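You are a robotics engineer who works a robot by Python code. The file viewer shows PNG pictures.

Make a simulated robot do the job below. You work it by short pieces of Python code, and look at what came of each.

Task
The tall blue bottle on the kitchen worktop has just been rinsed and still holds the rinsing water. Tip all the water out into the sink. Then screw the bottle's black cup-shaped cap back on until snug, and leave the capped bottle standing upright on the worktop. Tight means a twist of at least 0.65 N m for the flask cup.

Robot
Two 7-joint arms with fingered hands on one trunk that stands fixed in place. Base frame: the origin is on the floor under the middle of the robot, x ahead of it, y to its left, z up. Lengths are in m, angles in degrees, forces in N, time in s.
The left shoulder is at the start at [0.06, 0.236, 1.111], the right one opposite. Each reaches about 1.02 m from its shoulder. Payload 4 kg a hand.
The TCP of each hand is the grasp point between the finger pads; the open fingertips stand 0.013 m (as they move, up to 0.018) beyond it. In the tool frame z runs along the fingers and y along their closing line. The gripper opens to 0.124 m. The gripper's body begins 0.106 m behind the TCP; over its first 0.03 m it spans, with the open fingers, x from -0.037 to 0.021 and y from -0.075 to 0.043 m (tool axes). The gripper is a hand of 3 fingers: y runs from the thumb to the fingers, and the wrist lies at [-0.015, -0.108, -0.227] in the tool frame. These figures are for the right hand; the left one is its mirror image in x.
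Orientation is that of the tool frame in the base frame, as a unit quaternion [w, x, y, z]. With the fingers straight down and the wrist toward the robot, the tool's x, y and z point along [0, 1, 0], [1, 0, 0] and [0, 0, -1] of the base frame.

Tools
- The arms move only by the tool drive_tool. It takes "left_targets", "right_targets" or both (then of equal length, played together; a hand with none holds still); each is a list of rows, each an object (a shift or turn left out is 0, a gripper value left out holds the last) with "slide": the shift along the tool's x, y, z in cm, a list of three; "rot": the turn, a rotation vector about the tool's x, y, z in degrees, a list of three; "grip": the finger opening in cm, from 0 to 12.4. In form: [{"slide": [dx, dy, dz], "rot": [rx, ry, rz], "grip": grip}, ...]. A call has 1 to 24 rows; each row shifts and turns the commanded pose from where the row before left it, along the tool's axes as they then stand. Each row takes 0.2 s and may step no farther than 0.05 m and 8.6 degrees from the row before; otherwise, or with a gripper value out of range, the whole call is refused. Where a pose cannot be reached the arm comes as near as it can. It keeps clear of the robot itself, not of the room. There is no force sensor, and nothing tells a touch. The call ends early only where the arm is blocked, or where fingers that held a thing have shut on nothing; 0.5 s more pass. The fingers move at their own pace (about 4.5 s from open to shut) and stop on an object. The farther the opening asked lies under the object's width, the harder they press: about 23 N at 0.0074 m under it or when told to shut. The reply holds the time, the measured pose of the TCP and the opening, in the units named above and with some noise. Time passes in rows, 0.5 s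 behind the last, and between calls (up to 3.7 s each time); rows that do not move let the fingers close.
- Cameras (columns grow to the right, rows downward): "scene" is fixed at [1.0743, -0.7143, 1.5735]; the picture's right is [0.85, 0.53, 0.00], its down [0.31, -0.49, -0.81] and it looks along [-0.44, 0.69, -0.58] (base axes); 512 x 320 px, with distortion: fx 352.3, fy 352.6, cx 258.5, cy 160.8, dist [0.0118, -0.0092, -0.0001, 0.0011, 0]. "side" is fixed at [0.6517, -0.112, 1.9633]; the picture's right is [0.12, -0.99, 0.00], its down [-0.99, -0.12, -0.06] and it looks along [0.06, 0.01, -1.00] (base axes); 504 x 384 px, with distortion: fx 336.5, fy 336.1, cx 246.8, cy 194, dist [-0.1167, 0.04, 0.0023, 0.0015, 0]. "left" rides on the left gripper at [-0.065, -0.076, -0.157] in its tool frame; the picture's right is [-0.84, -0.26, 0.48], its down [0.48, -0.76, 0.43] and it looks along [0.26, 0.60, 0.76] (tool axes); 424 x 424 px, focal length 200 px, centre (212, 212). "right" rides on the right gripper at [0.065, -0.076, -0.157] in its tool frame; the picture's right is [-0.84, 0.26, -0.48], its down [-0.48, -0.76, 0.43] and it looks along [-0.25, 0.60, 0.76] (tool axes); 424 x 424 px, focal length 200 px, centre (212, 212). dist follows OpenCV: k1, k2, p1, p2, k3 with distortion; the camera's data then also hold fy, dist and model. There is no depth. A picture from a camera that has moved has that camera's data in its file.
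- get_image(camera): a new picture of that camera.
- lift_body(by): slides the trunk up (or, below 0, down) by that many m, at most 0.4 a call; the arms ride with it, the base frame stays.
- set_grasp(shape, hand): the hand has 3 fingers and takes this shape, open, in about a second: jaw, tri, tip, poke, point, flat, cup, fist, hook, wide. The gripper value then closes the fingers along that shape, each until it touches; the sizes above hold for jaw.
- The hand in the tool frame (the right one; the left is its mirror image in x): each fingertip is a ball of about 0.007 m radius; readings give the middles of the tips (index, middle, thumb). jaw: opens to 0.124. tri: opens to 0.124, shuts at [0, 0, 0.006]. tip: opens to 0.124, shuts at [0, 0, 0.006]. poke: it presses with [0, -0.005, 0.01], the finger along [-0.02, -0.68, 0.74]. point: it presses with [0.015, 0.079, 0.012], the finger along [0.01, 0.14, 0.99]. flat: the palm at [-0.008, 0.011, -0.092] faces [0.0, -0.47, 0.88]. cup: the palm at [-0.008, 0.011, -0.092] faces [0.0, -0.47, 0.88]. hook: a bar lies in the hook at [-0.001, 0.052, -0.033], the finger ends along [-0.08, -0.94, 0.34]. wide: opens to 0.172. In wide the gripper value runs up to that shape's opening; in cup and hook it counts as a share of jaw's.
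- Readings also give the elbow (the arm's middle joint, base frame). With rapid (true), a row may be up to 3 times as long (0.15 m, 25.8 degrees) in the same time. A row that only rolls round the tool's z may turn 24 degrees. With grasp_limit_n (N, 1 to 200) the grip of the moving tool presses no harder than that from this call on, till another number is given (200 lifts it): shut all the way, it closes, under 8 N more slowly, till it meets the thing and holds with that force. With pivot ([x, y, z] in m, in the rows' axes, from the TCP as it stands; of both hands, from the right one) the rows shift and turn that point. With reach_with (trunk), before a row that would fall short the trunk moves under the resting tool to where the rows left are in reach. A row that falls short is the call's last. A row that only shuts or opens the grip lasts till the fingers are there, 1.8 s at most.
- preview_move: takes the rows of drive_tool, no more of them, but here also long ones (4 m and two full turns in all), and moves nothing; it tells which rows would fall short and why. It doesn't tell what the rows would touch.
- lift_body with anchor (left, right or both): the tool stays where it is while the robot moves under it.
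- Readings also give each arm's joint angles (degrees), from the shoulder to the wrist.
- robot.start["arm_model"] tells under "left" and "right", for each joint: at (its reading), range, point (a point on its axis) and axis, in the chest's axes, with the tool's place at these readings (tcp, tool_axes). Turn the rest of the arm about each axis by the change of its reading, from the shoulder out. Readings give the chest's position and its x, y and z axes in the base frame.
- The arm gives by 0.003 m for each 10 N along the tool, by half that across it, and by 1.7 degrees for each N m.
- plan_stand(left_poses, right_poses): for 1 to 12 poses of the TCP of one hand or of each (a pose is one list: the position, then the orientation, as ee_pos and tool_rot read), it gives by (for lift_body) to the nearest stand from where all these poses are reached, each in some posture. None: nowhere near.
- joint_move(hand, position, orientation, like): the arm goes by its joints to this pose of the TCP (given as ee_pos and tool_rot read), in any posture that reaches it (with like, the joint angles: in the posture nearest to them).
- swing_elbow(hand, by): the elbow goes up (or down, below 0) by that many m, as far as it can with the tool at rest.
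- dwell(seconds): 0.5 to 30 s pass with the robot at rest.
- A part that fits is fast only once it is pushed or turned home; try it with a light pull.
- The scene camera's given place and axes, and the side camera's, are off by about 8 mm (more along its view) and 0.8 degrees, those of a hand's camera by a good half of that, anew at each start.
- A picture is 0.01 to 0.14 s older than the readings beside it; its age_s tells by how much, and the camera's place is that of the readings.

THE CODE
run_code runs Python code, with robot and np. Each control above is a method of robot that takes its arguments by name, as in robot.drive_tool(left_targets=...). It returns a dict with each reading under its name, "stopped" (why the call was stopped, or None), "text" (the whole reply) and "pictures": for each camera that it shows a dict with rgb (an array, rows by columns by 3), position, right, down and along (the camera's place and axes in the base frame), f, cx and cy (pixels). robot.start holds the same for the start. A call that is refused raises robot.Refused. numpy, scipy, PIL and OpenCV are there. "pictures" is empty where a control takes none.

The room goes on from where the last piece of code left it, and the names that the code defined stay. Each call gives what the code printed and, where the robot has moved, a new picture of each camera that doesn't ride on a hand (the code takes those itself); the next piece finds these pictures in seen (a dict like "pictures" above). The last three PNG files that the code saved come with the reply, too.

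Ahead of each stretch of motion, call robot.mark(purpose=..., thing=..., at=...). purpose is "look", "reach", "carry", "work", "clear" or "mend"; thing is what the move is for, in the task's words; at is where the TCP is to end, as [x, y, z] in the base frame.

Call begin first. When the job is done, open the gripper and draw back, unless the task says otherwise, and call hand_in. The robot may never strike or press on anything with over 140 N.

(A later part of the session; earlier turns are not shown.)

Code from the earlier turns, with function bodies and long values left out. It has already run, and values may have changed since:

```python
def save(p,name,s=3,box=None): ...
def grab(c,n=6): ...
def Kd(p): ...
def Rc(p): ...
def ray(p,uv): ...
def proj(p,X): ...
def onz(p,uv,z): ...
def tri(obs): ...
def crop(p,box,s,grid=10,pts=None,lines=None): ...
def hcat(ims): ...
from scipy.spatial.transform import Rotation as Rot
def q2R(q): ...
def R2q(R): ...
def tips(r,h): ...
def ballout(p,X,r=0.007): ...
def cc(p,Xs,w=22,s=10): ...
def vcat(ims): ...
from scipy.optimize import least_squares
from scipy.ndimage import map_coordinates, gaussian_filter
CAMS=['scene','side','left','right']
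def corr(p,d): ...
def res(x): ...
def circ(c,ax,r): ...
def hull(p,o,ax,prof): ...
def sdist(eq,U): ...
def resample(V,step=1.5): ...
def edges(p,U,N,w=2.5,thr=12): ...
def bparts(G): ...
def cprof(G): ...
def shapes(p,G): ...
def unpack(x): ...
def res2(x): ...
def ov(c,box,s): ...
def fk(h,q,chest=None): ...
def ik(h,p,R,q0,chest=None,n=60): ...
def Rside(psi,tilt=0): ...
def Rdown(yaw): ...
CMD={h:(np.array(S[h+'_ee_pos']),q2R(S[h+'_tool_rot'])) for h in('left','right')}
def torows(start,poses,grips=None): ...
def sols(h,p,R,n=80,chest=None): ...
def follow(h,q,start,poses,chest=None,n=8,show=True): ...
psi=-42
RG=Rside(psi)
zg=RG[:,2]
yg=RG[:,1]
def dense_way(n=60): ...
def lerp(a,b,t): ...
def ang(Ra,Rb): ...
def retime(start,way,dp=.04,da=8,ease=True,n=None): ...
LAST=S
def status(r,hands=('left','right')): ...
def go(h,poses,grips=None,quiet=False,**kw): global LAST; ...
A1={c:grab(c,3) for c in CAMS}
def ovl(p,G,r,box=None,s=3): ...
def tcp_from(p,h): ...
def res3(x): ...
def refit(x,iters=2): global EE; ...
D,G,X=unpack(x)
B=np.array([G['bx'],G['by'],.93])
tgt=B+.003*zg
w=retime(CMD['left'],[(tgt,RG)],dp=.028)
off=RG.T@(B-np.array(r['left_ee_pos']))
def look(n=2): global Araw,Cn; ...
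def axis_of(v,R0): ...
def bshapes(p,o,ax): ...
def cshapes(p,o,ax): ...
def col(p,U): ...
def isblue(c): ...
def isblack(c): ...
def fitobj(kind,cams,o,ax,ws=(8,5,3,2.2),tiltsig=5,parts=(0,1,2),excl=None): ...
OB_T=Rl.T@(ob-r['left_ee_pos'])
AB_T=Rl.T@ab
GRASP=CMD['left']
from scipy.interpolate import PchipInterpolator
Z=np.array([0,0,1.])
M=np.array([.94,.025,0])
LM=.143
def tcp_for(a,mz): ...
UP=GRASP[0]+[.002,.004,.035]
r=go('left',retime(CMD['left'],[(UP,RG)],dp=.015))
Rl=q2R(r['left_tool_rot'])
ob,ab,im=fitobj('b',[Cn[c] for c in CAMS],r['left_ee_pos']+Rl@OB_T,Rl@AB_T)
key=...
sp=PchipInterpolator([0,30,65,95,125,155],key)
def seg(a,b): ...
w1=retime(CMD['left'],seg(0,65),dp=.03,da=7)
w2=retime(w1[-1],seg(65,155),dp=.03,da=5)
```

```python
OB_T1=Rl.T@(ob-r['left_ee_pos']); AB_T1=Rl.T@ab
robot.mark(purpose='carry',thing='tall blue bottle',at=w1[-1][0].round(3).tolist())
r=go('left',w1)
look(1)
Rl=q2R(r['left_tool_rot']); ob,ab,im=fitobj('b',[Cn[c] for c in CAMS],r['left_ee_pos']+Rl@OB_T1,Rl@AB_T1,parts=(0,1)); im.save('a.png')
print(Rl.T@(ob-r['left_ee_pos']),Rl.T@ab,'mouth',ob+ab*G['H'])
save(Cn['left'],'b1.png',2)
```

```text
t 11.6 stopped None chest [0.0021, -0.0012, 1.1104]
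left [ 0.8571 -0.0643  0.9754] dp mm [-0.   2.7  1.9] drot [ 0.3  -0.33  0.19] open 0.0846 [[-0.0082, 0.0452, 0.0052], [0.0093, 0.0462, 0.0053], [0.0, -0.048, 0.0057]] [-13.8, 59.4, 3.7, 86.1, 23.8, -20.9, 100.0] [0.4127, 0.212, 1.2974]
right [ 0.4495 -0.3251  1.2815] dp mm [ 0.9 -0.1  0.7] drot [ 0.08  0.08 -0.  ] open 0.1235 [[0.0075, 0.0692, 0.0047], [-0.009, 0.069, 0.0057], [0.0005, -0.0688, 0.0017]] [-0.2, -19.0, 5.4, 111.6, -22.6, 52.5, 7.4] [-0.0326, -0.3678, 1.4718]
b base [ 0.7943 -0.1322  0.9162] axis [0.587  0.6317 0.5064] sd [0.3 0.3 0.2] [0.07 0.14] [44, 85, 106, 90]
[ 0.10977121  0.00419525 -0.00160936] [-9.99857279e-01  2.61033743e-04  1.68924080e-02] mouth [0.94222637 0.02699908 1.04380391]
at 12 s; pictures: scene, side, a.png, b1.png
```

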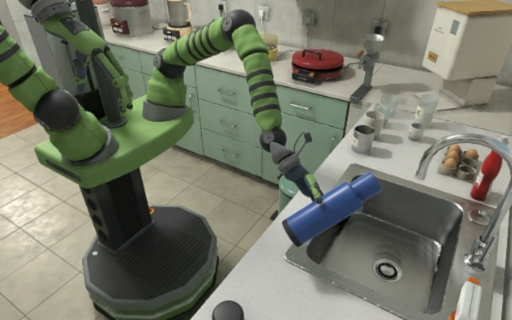

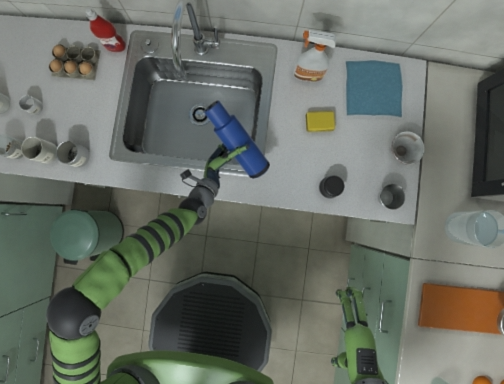

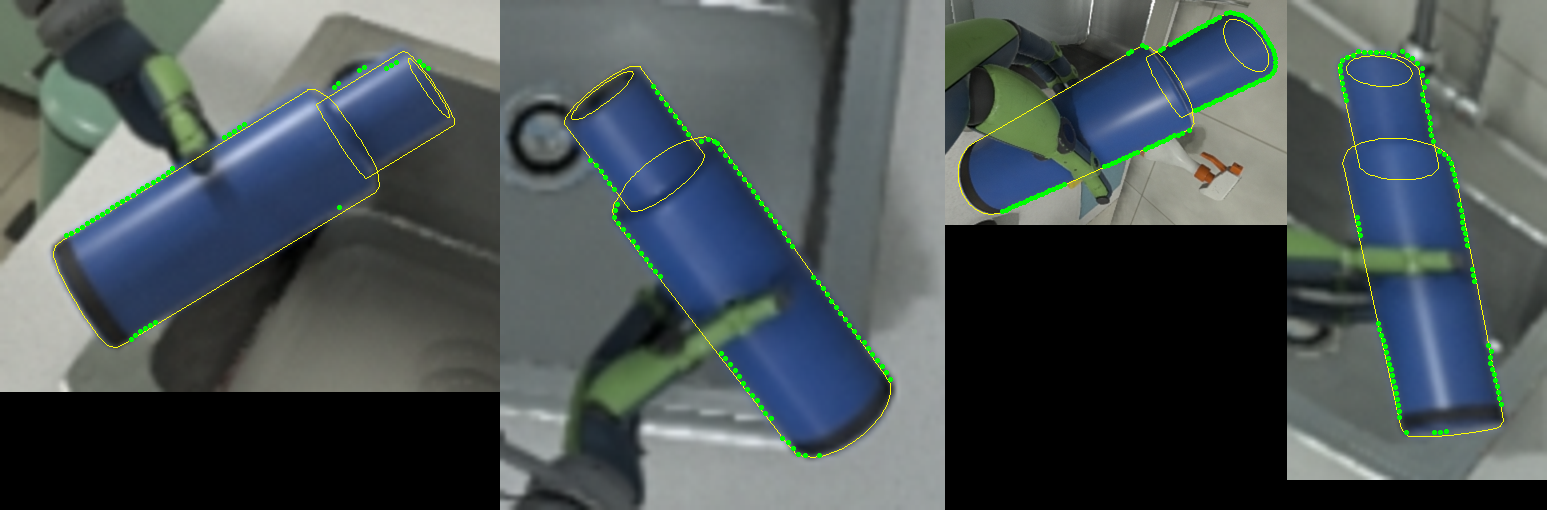

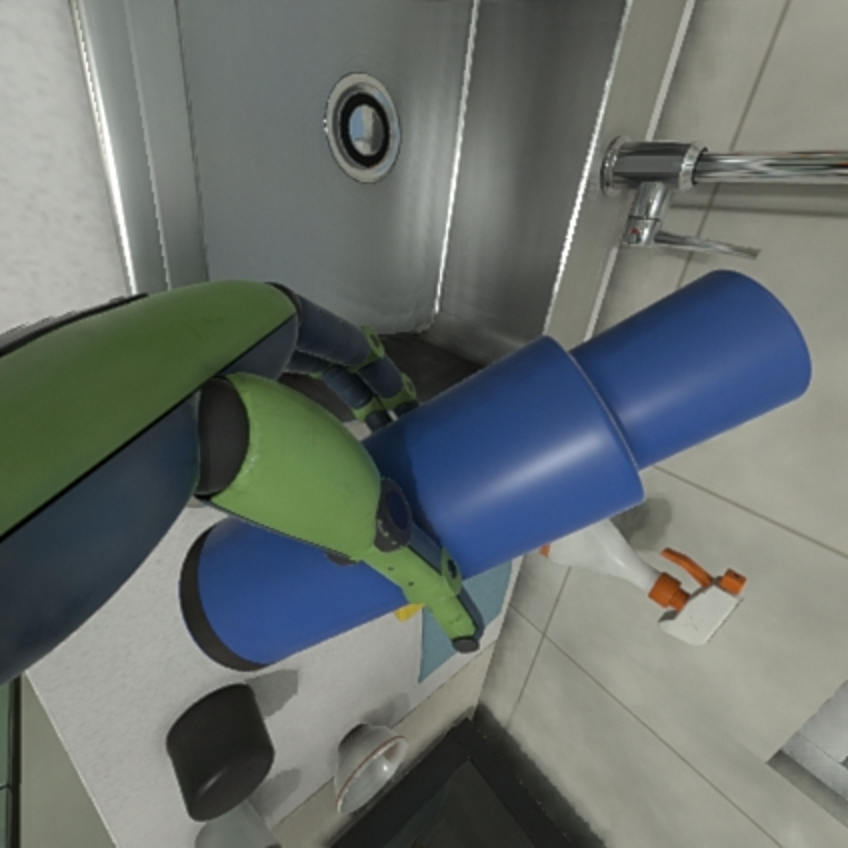

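```python
wa=retime(CMD['left'],seg(65,103),dp=.03,da=4); wb=retime(wa[-1],seg(103,155),dp=.03,da=5.5)
robot.mark(purpose='work',thing='rinsing water in the tall blue bottle',at=wb[-1][0].round(3).tolist())
def pourpic(): 
    look(1); return hcat([crop(Cn['scene'],(260,130,480,320),3,grid=0),crop(Cn['left'],(180,0,424,280),2,grid=0),crop(Cn['right'],(0,40,190,220),3,grid=0)])
r=go('left',wa); i1=pourpic()
if not r['stopped']:
    r=go('left',wb); i2=pourpic(); vcat([i1,i2]).save('a.png')
```

```text
t 14.4 stopped None chest [0.0021, -0.0012, 1.1105]
left [ 0.8443 -0.0779  0.9723] dp mm [-1.3  2.   1.9] drot [-0.   -0.02 -0.32] open 0.0849 [[-0.0079, 0.0469, 0.0047], [0.0093, 0.0462, 0.0053], [-0.0009, -0.0477, 0.0064]] [-1.7, 59.9, 17.8, 81.1, 32.2, 4.5, 109.7] [0.4227, 0.2715, 1.2723]
right [ 0.4503 -0.3251  1.2823] dp mm [ 1.7 -0.1  1.5] drot [ 0.08  0.08 -0.  ] open 0.1235 [[0.0075, 0.0692, 0.0047], [-0.009, 0.069, 0.0057], [0.0005, -0.0688, 0.0017]] [-0.2, -19.0, 5.4, 111.6, -22.6, 52.5, 7.4] [-0.0326, -0.3678, 1.4718]
t 17.7 stopped None chest [0.0023, -0.0009, 1.1109]
left [ 0.89   -0.0283  1.0162] dp mm [-2.2 -0.2  2.4] drot [ 0.12  0.   -0.1 ] open 0.0844 [[-0.0079, 0.0445, 0.0047], [0.0093, 0.0462, 0.0053], [0.0, -0.0486, 0.006]] [6.4, 68.5, 21.1, 54.7, 42.7, 48.9, 139.0] [0.4393, 0.3034, 1.2079]
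right [ 0.4503 -0.3248  1.2823] dp mm [1.7 0.2 1.5] drot [ 0.08  0.08 -0.  ] open 0.1235 [[0.0075, 0.0692, 0.0047], [-0.009, 0.069, 0.0057], [0.0005, -0.0688, 0.0017]] [-0.2, -19.0, 5.4, 111.7, -22.6, 52.4, 7.4] [-0.0323, -0.3687, 1.4779]
at 18 s; pictures: scene, side, a.png
```

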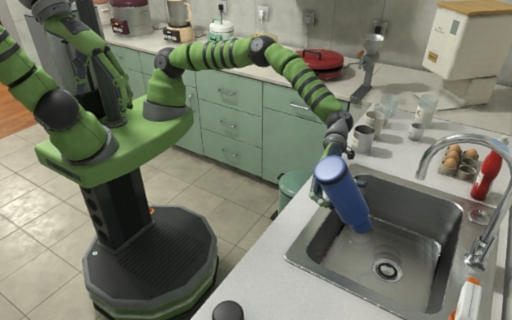

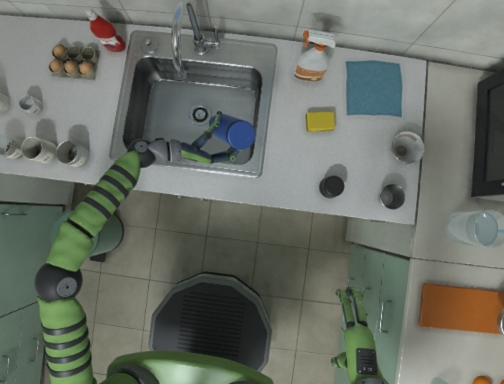

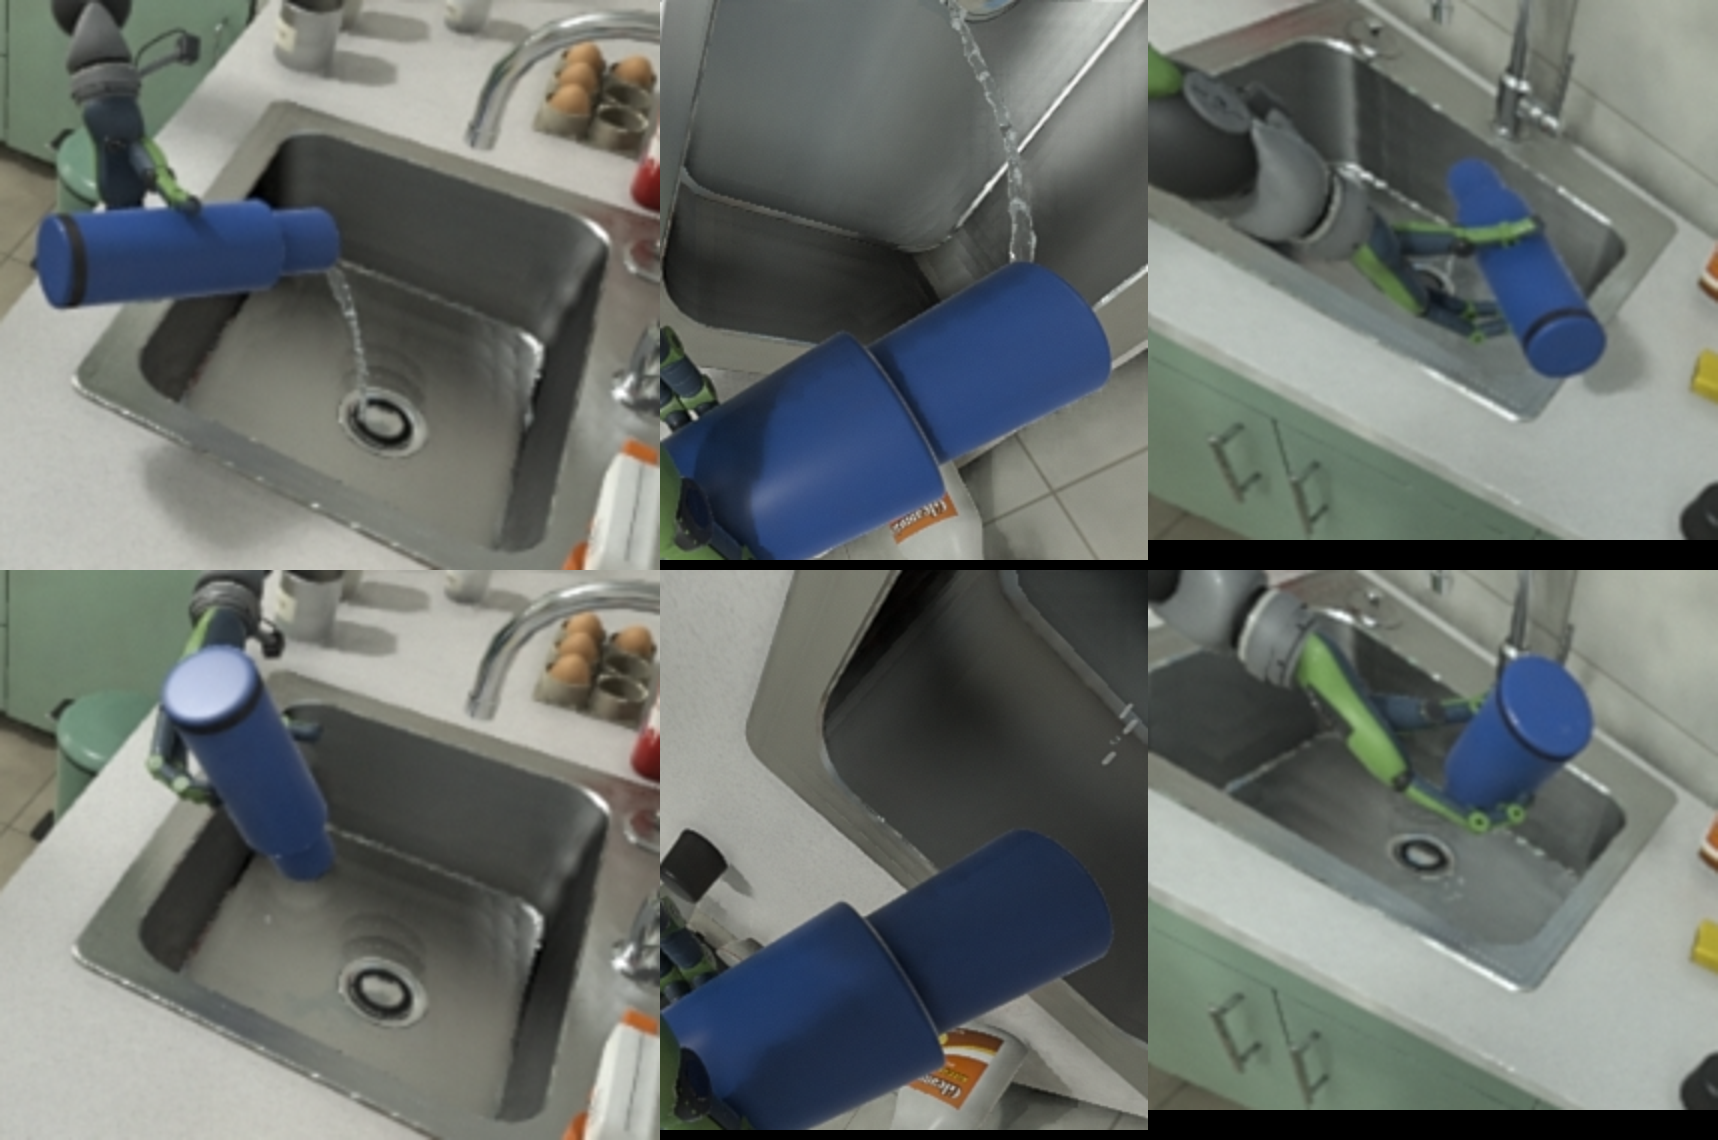

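```python
r=robot.dwell(seconds=3); LAST=r; status(r); pourpic().save('b1.png')
Rl=q2R(r['left_tool_rot']); ob,ab,im=fitobj('b',[Cn[c] for c in CAMS],r['left_ee_pos']+Rl@OB_T,Rl@AB_T,parts=(0,1)); im.save('a.png')
print(Rl.T@(ob-r['left_ee_pos']),Rl.T@ab,'mouth',ob+ab*G['H'])
```

```text
t 25.2 stopped None chest [0.0022, -0.0009, 1.1109]
left [ 0.8901 -0.0283  1.0162] dp mm [-2.1 -0.2  2.4] drot [ 0.03  0.01 -0.04] open 0.0844 [[-0.0083, 0.0453, 0.0056], [0.0091, 0.0456, 0.0059], [0.0, -0.0486, 0.006]] [6.4, 68.5, 21.1, 54.7, 42.7, 48.9, 138.9] [0.4393, 0.3034, 1.2079]
right [ 0.4503 -0.3248  1.2823] dp mm [1.7 0.2 1.5] drot [ 0.08  0.08 -0.  ] open 0.1235 [[0.0075, 0.0692, 0.0047], [-0.009, 0.069, 0.0057], [0.0005, -0.0688, 0.0017]] [-0.2, -19.0, 5.4, 111.7, -22.6, 52.4, 7.4] [-0.0323, -0.3668, 1.4774]
b base [ 0.8524 -0.0748  1.114 ] axis [ 0.3133  0.3873 -0.8671] sd [0.4 0.4 0.5] [0.09 0.18] [25, 51, 41, 54]
[0.11462053 0.00288135 0.00306599] [-0.99965252  0.00310732 -0.02617621] mouth [0.93131346 0.02278864 0.89544023]
at 26 s; pictures: scene, side, b1.png, a.png
```

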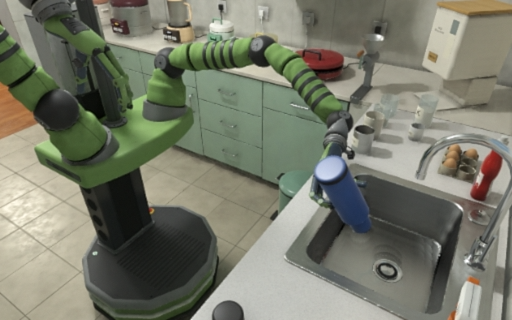

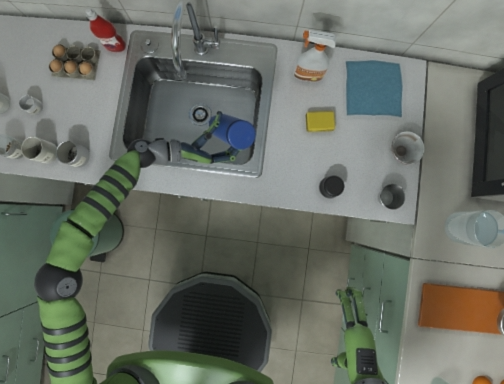

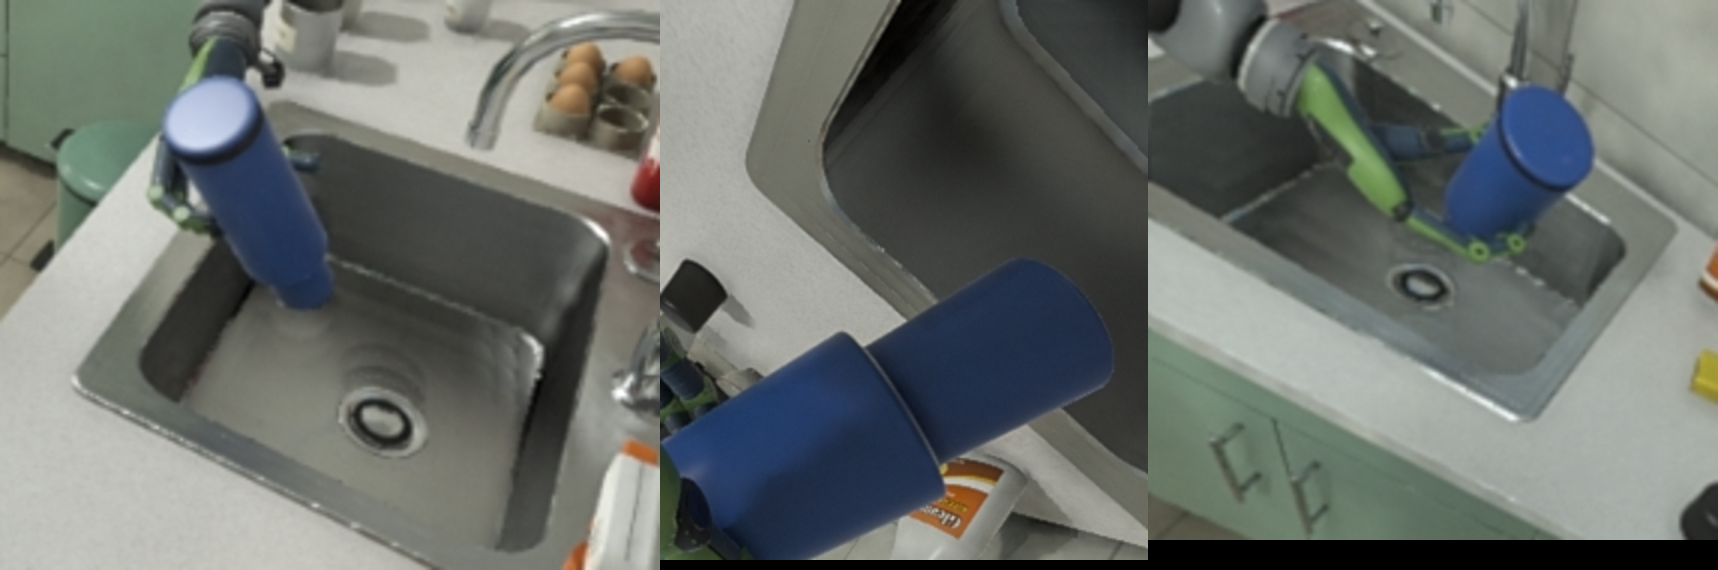

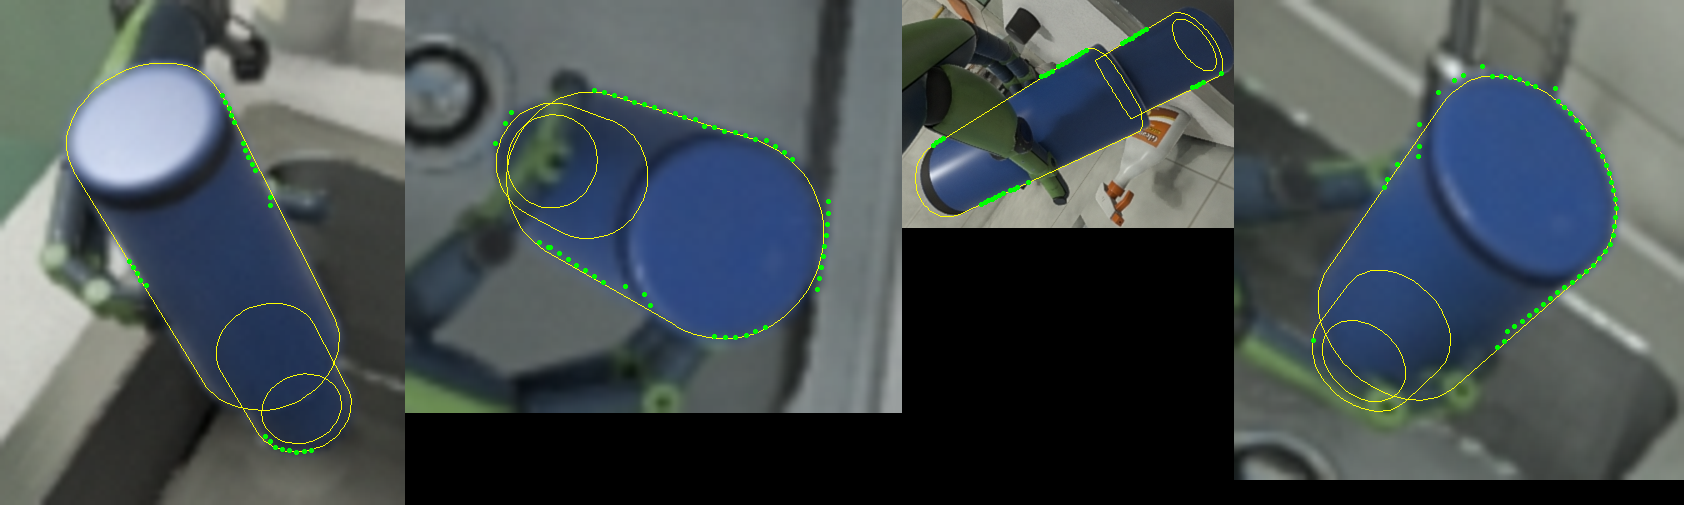

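```python
PLACE=np.array([.780,-.214,.8222])
HOV=PLACE-RG@OB_T+[0,0,.018]
key2=np.array([[*HOV,0],[*(HOV+[.012,.025,.018]),4],[.83,-.125,.975,28],[.852,-.08,.974,60],[*tcp_for(90,.972)+[.006,.006,0],90],[*tcp_for(120,.917),120],[*tcp_for(150,.89),150]])
sp2=PchipInterpolator([0,10,38,70,100,130,160],key2)
wk=retime(CMD['left'],[(k[:3],Rside(psi,k[3])) for k in sp2(np.linspace(160,0,80)[1:])],dp=.03,da=8); print(len(wk))
pv=robot.preview_move(left_targets=torows(CMD['left'],wk))['text']; print(pv)
if pv.startswith('every'):
    robot.mark(purpose='carry',thing='tall blue bottle',at=(PLACE-RG@OB_T).round(3).tolist())
    r=go('left',wk); look(3)
    Rl=q2R(r['left_tool_rot']); ob,ab,im=fitobj('b',[Cn[c] for c in CAMS],r['left_ee_pos']+Rl@OB_T,Rl@AB_T); im.save('a.png')
    print(Rl.T@(ob-r['left_ee_pos']),Rl.T@ab,'mouth',ob+ab*G['H'])
```

```text
21
every row is in reach
left fingertips at the last pose, as now bent (base frame): [[0.811, -0.188, 0.959], [0.812, -0.187, 0.942], [0.749, -0.257, 0.951]]
t 31.3 stopped None chest [0.0027, -0.0022, 1.111]
left [ 0.7748 -0.219   0.9507] dp mm [-3.1 -0.6  1.1] drot [0.31 0.14 0.16] open 0.0837 [[-0.0071, 0.0443, 0.0064], [0.0099, 0.045, 0.0062], [0.0, -0.0486, 0.006]] [-44.8, 80.1, -17.5, 82.2, 39.4, -63.6, 72.2] [0.3497, -0.0085, 1.2352]
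right [ 0.4503 -0.3255  1.2821] dp mm [ 1.7 -0.5  1.3] drot [ 0.08  0.08 -0.  ] open 0.1235 [[0.0075, 0.0692, 0.0047], [-0.009, 0.069, 0.0057], [0.0005, -0.0688, 0.0017]] [-0.2, -18.9, 5.5, 111.7, -22.7, 52.4, 7.6] [-0.0323, -0.3668, 1.4774]
b base [ 0.7755 -0.2137  0.8403] axis [ 0.0249 -0.028   0.9993] sd [0.6 0.3 0.2] [0.09 0.17] [81, 51, 117, 98]
[ 0.11043436  0.00416818 -0.00244968] [-0.99949528 -0.0018154   0.03171561] mouth [ 0.78175223 -0.22070939  1.09217486]
at 33 s; pictures: scene, side, a.png
```

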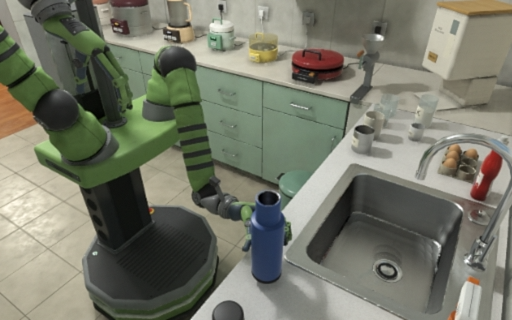

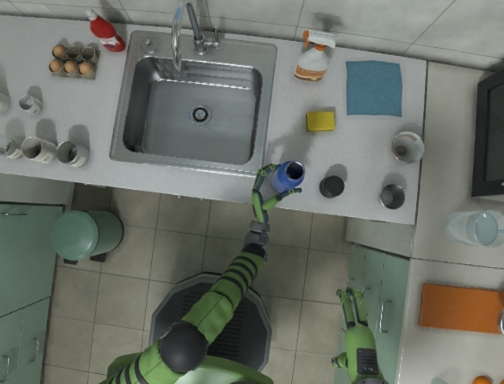

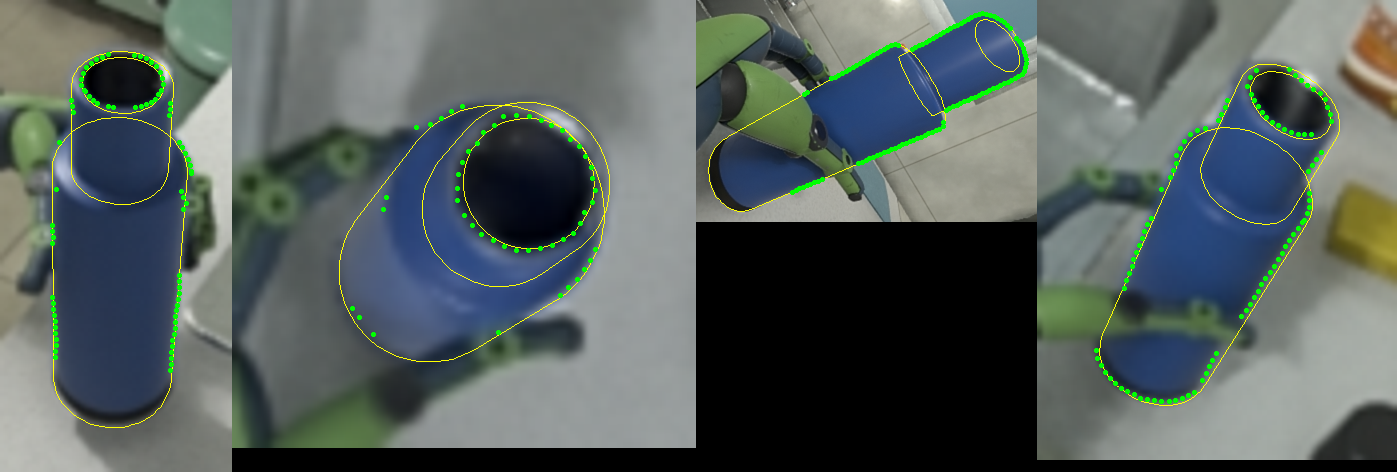

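```python
look(3)
o1,a1,im1=fitobj('b',[Cn[c] for c in('scene','side','right')],ob,ab,ws=(3,2.2))
o2,a2,im2=fitobj('b',[Cn['left']],ob,ab,ws=(5,3,2.2))
o3,a3,im3=fitobj('b',[corr(A1[c],D[c]) for c in('scene','side','right')],np.array([G['bx'],G['by'],G['z0']]),[0,0,1],ws=(3,2.2))
print(Araw['left']['position']-Rl@np.array([-.065,-.076,-.157]))
hcat([im1,im2]).save('a.png')
```

```text
b base [ 0.7754 -0.2106  0.8424] axis [ 0.021  -0.0363  0.9991] sd [0.6 0.7 0.4] [0.19 0.16] [89, 50, 102]
b base [ 0.7751 -0.213   0.8401] axis [ 0.025  -0.0329  0.9991] sd [1.2 0.5 0.3] [0.16 0.38] [115]
b base [ 0.7865 -0.2143  0.8229] axis [ 5.0e-04 -1.5e-03  1.0e+00] sd [0.5 0.6 0.4] [0.16 0.14] [114, 60, 114]
[ 0.77530076 -0.21875539  0.9506272 ]
at 33 s; pictures: a.png
```

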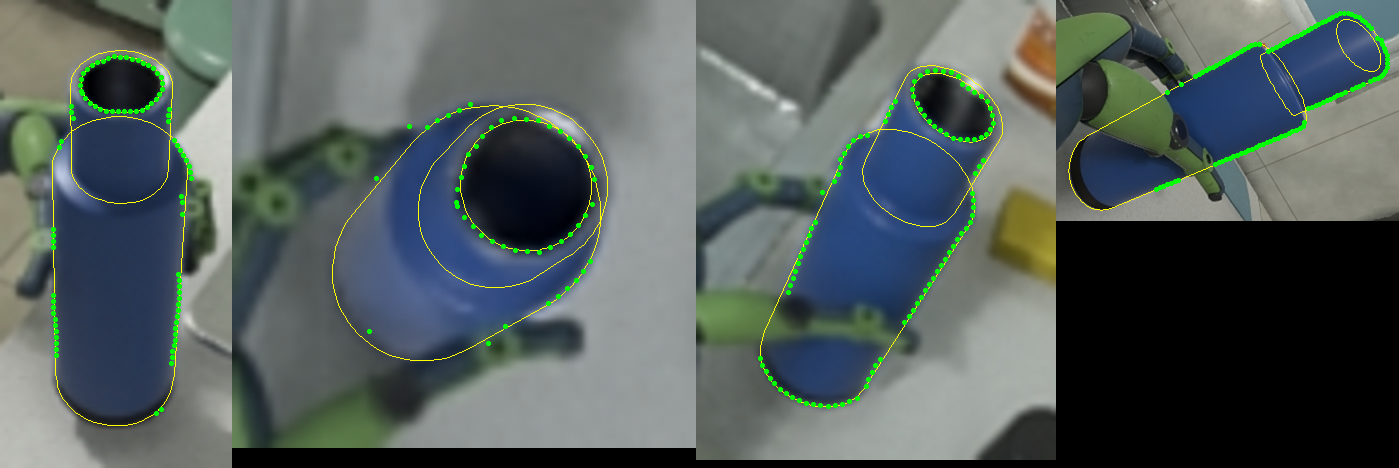

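```python
Rfix=Rot.align_vectors([Z],[Z+.036*zg-.003*yg])[0].as_matrix()
pt=CMD['left'][0]+[0,0,-.0195]
robot.mark(purpose='carry',thing='tall blue bottle',at=pt.round(3).tolist())
Rn=Rfix@RG; p0=CMD['left'][0]
r=go('left',[(p0+[0,0,-.006],lerp((p0,RG),(p0,Rn),.5)[1]),(p0+[0,0,-.013],Rn),(p0+[0,0,-.017],Rn),(pt,Rn)])
look(3)
o1,a1,im1=fitobj('b',[Cn[c] for c in('scene','side','right')],np.array([.779,-.214,.823]),Z,ws=(8,5,3,2.2))
o2,a2,im2=fitobj('b',[Cn['left']],o1,a1,ws=(8,5,3,2.2))
hcat([im1,im2]).save('a.png')
```

```text
t 34.1 stopped None chest [0.0026, -0.0022, 1.1111]
left [ 0.7776 -0.2183  0.9309] dp mm [-0.3  0.1  0.8] drot [ 0.13 -0.14  0.13] open 0.0836 [[-0.0071, 0.0443, 0.0064], [0.0099, 0.045, 0.0062], [0.0008, -0.0488, 0.0059]] [-43.5, 83.5, -17.3, 79.4, 38.3, -65.8, 74.5] [0.3567, -0.0127, 1.212]
right [ 0.4501 -0.3256  1.2822] dp mm [ 1.5 -0.6  1.4] drot [ 0.08  0.08 -0.  ] open 0.1235 [[0.0075, 0.0692, 0.0047], [-0.009, 0.069, 0.0057], [0.0005, -0.0688, 0.0017]] [-0.2, -18.9, 5.5, 111.7, -22.7, 52.4, 7.5] [-0.0323, -0.3668, 1.4774]
b base [ 0.7803 -0.2136  0.824 ] axis [-2.0e-04 -5.1e-03  1.0e+00] sd [0.6 0.8 0.4] [0.2  0.17] [85, 53, 98]
b base [ 0.7807 -0.2154  0.8228] axis [-2.0e-04 -4.1e-03  1.0e+00] sd [1.4 0.6 0.3] [0.16 0.41] [111]
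at 34 s; pictures: scene, side, a.png
```

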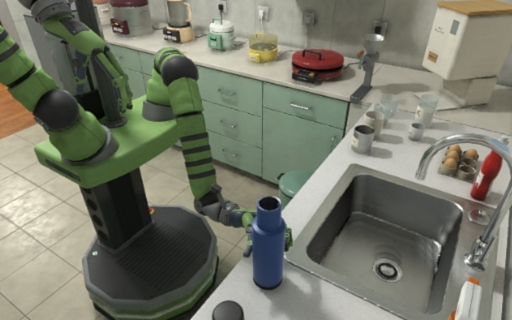

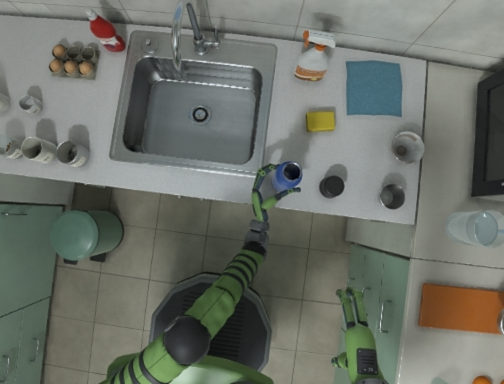

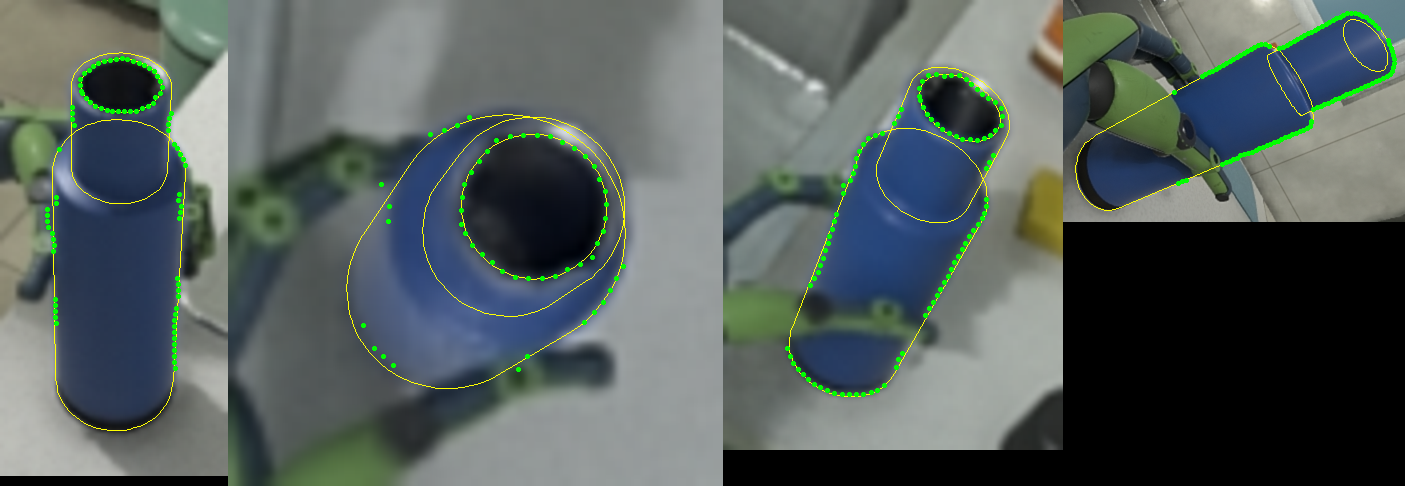

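```python
BOT=(o1.copy(),a1.copy()); A2=Araw
YAW0=25; RC=Rdown(YAW0); CAPXY=np.array([G['cx'],G['cy'],0])
pg=CAPXY-.0025*RC[:,1]+Z*.875
def bez(P,n=40):
    from math import comb
    P=np.array(P,float);k=len(P)-1; return [sum(comb(k,i)*t**i*(1-t)**(k-i)*P[i] for i in range(k+1)) for t in np.linspace(0,1,n+1)[1:]]
pts=bez([CMD['right'][0],pg+[-.02,0,.24],pg+Z*.055])
wr=retime(CMD['right'],[(p,lerp(CMD['right'],(p,RC),min(1,(i+1)/34))[1]) for i,p in enumerate(pts)],dp=.04)
pv=robot.preview_move(right_targets=torows(CMD['right'],wr+[(pg,RC)]))['text']; print(len(wr),pv)
if pv.startswith('every'):
    robot.mark(purpose='reach',thing='black cup-shaped cap',at=pg.round(3).tolist())
    r=go('right',wr,[None]*(len(wr)-6)+[9.8]*6); look(3)
    oc0=np.array([G['cx'],G['cy'],G['z0']])
    o1,a1,im1=fitobj('c',[Cn['right']],oc0,Z,tiltsig=.01)
    o2,a2,im2=fitobj('b',[Cn['right']],*BOT,tiltsig=.01,parts=(0,1))
    G2=dict(G,bx=BOT[0][0],by=BOT[0][1]); ovl(Cn['right'],G2,r).save('a.png')
    hcat([ovl(Cn['scene'],G2,r,(160,170,310,320),5),ovl(Cn['left'],G2,r,(160,260,424,424),4)]).save('b1.png')
```

```text
14 every row is in reach
right fingertips at the last pose, as now bent (base frame): [[0.837, -0.341, 0.872], [0.844, -0.357, 0.872], [0.715, -0.407, 0.875]]
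t 38.4 stopped None chest [0.0022, -0.0009, 1.1117]
left [ 0.7775 -0.2183  0.9304] dp mm [-0.4  0.1  0.3] drot [0.02 0.25 0.05] open 0.0828 [[-0.0079, 0.0441, 0.0059], [0.0099, 0.045, 0.0062], [0.0007, -0.0502, 0.0048]] [-43.6, 83.3, -17.2, 79.8, 38.4, -65.8, 74.6] [0.3597, -0.0133, 1.2112]
right [ 0.7767 -0.3756  0.9327] dp mm [-1.4  3.3  2.7] drot [ 0.13 -0.22 -0.25] open 0.0969 [[0.0084, 0.0561, 0.0053], [-0.0092, 0.0551, 0.0057], [0.0006, -0.0565, 0.0041]] [20.6, 43.6, 8.8, 76.1, 1.6, 27.8, -48.2] [0.3452, -0.4194, 1.3225]
c base [ 0.7781 -0.3793  0.8226] axis [-0. -0.  1.] sd [0.4 0.2 0.8] [0.01 0.01] [50]
b base [ 0.7796 -0.2149  0.8218] axis [-2.0e-04 -5.1e-03  1.0e+00] sd [0.4 0.7 0.9] [0.01 0.01] [30]
at 38 s; pictures: scene, side, a.png, b1.png
```

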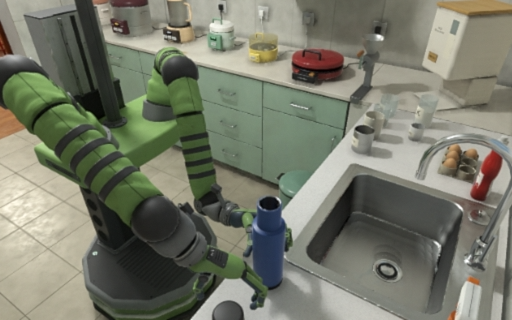

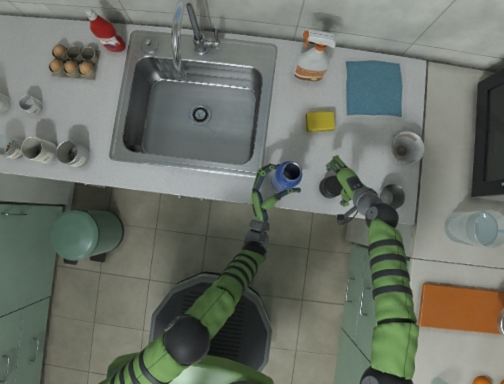

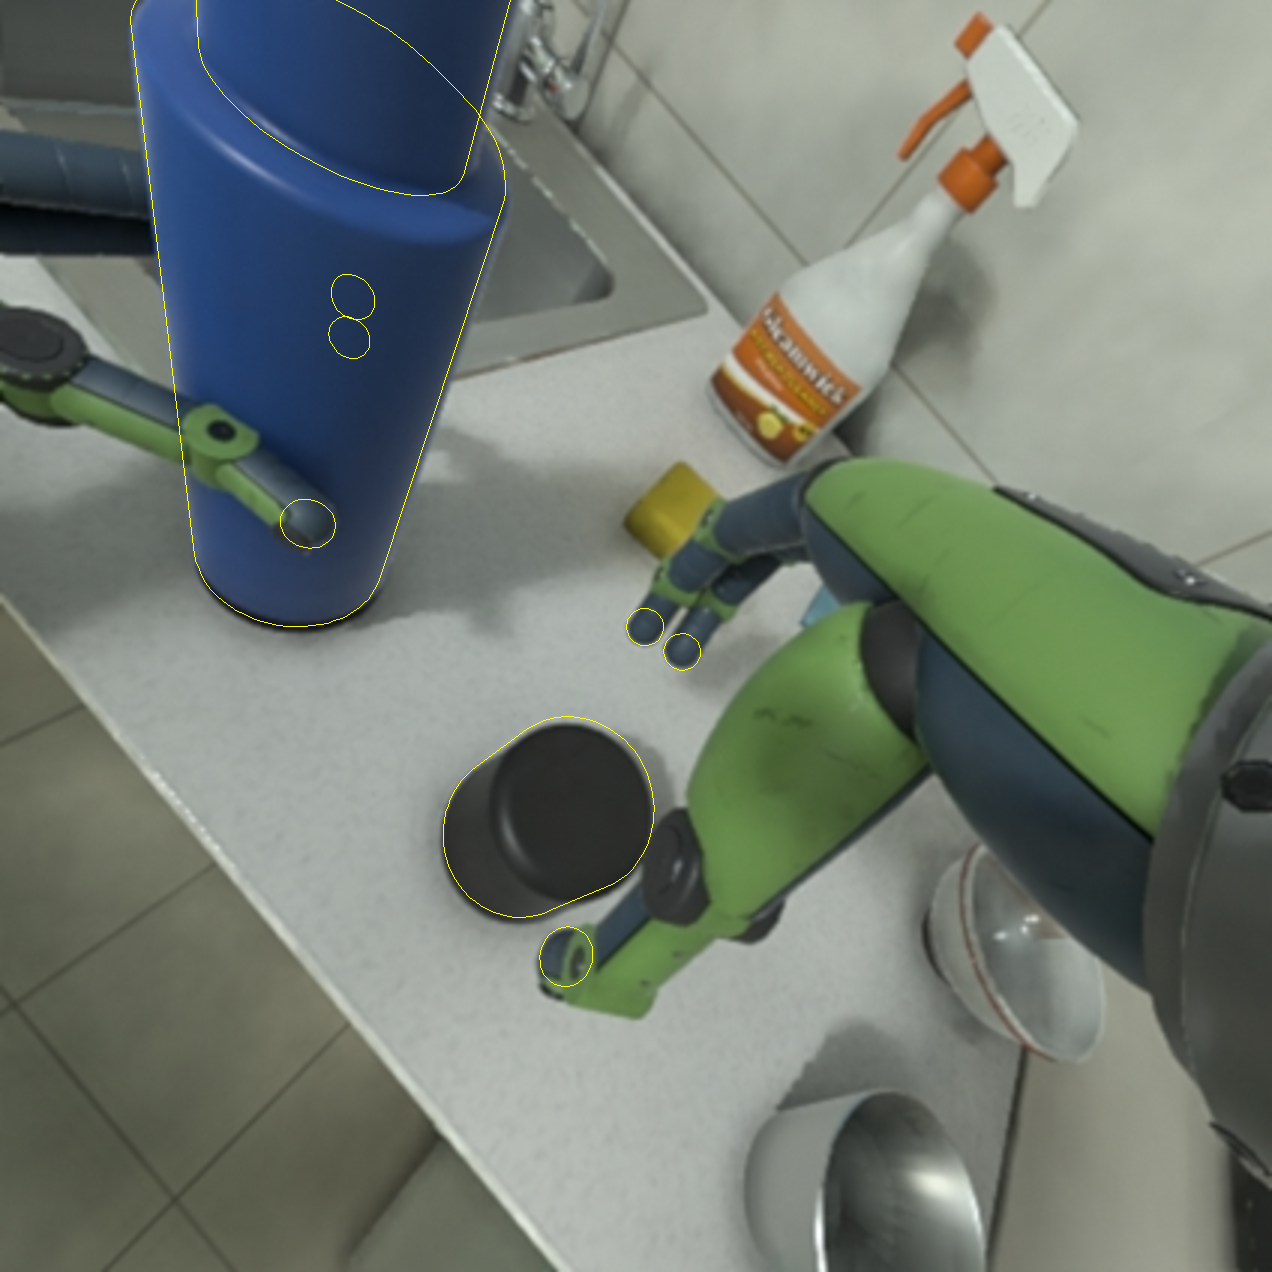

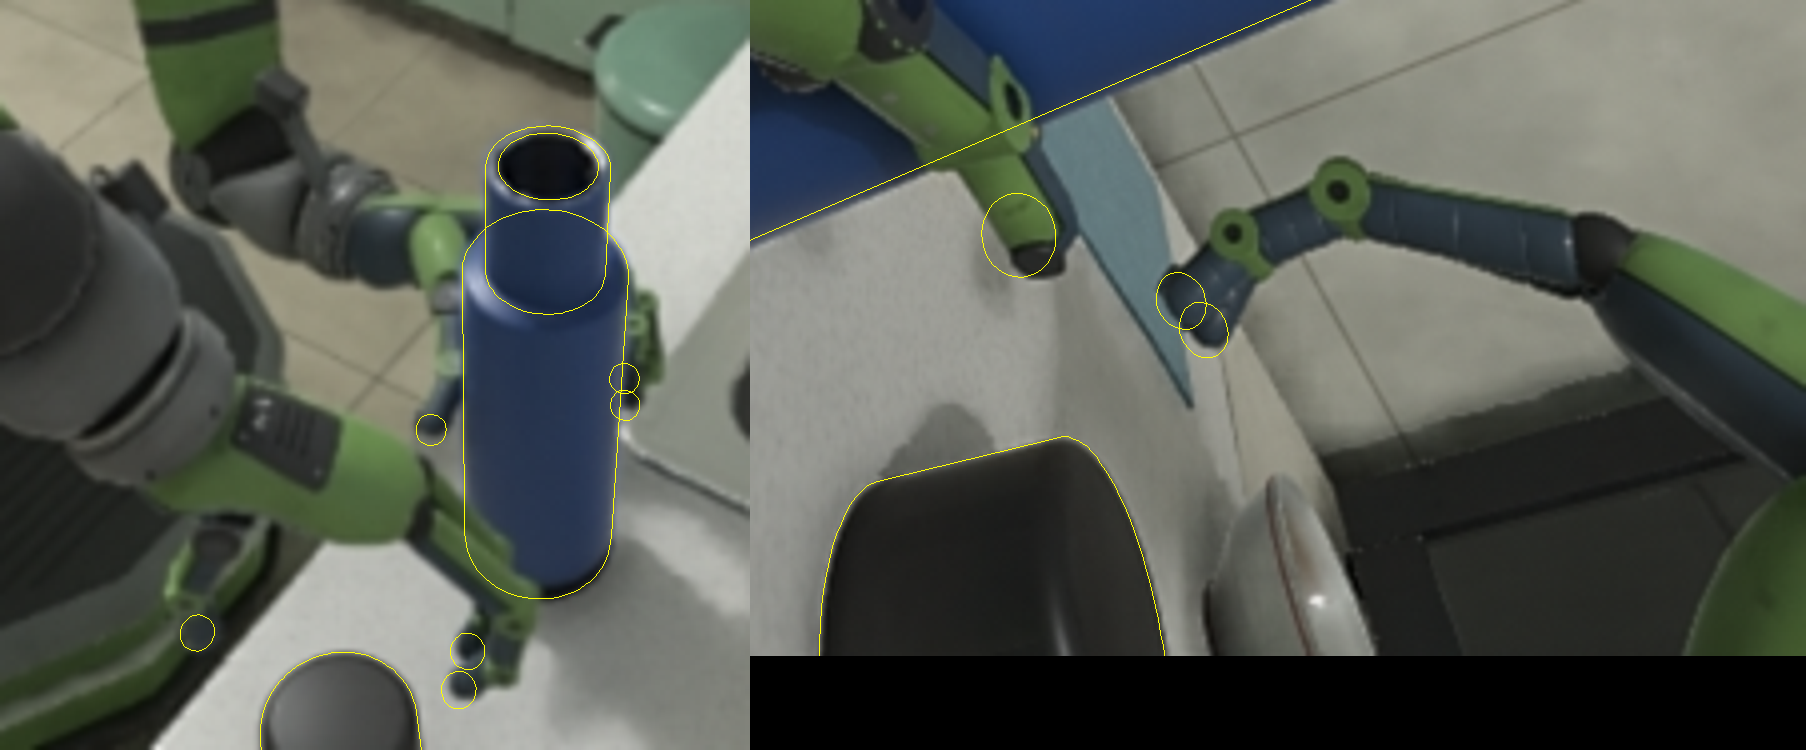

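```python
CAPXY=np.array([.779,-.3788,0])
pg=CAPXY-.0025*RC[:,1]+np.array([-.0008,0,.8747])
robot.mark(purpose='reach',thing='black cup-shaped cap',at=pg.round(3).tolist())
r=go('right',retime(CMD['right'],[(pg,RC)],dp=.018))
off=RC.T@(CAPXY-r['right_ee_pos']); print(off)
if abs(off[0])<.0025 and abs(off[1]-.0025)<.004:
    r=go('right',[CMD['right']]*2,[0,0])
look(3)
o1,a1,im1=fitobj('c',[Cn[c] for c in('right','left')],CAPXY+Z*.823,Z)
Rr=q2R(r['right_tool_rot']); print(Rr.T@(o1-r['right_ee_pos']),Rr.T@a1)
hcat([ovl(Cn['right'],G2,r,(120,170,300,350),5),ovl(Cn['left'],G2,r,(160,290,340,424),5)]).save('b1.png'); im1.save('a.png')
```

```text
t 40.0 stopped None chest [0.0023, -0.001, 1.1117]
left [ 0.7775 -0.2183  0.9305] dp mm [-0.4  0.1  0.4] drot [0.02 0.25 0.05] open 0.0828 [[-0.0079, 0.0441, 0.0059], [0.0099, 0.045, 0.0062], [0.0007, -0.0502, 0.0048]] [-43.6, 83.3, -17.2, 79.8, 38.4, -65.8, 74.6] [0.3597, -0.0133, 1.2112]
right [ 0.776  -0.378   0.8779] dp mm [0.1 1.9 3.2] drot [ 0.13 -0.22 -0.25] open 0.0969 [[0.0084, 0.0561, 0.0053], [-0.0092, 0.0551, 0.0057], [0.0006, -0.0565, 0.0041]] [23.1, 48.0, 10.2, 76.4, 1.6, 23.4, -50.8] [0.3565, -0.4298, 1.2964]
[-0.0019929   0.00238083  0.8779    ]
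t 42.0 stopped None chest [0.0021, -0.0009, 1.1118]
left [ 0.7775 -0.2183  0.9304] dp mm [-0.4  0.1  0.3] drot [0.17 0.19 0.05] open 0.0832 [[-0.0079, 0.0441, 0.0059], [0.0099, 0.045, 0.0062], [0.0002, -0.0491, 0.0039]] [-43.6, 83.3, -17.2, 79.7, 38.4, -65.8, 74.5] [0.3597, -0.0133, 1.2112]
right [ 0.7764 -0.3787  0.8784] dp mm [0.5 1.2 3.7] drot [ 0.19 -0.12 -0.25] open 0.0802 [[0.0079, 0.0425, 0.005], [-0.0086, 0.0431, 0.0047], [-0.0003, -0.0452, 0.0058]] [22.9, 48.0, 10.0, 76.2, 1.6, 23.7, -50.6] [0.3591, -0.4318, 1.2918]
c base [ 0.7783 -0.3791  0.8241] axis [-3.690e-02  8.000e-04  9.993e-01] sd [0.4 0.3 0.3] [0.49 1.01] [37, 21]
[-0.00123841  0.0013383   0.05429563] [ 0.01834696 -0.02978009 -0.99938808]
at 42 s; pictures: scene, side, b1.png, a.png
```

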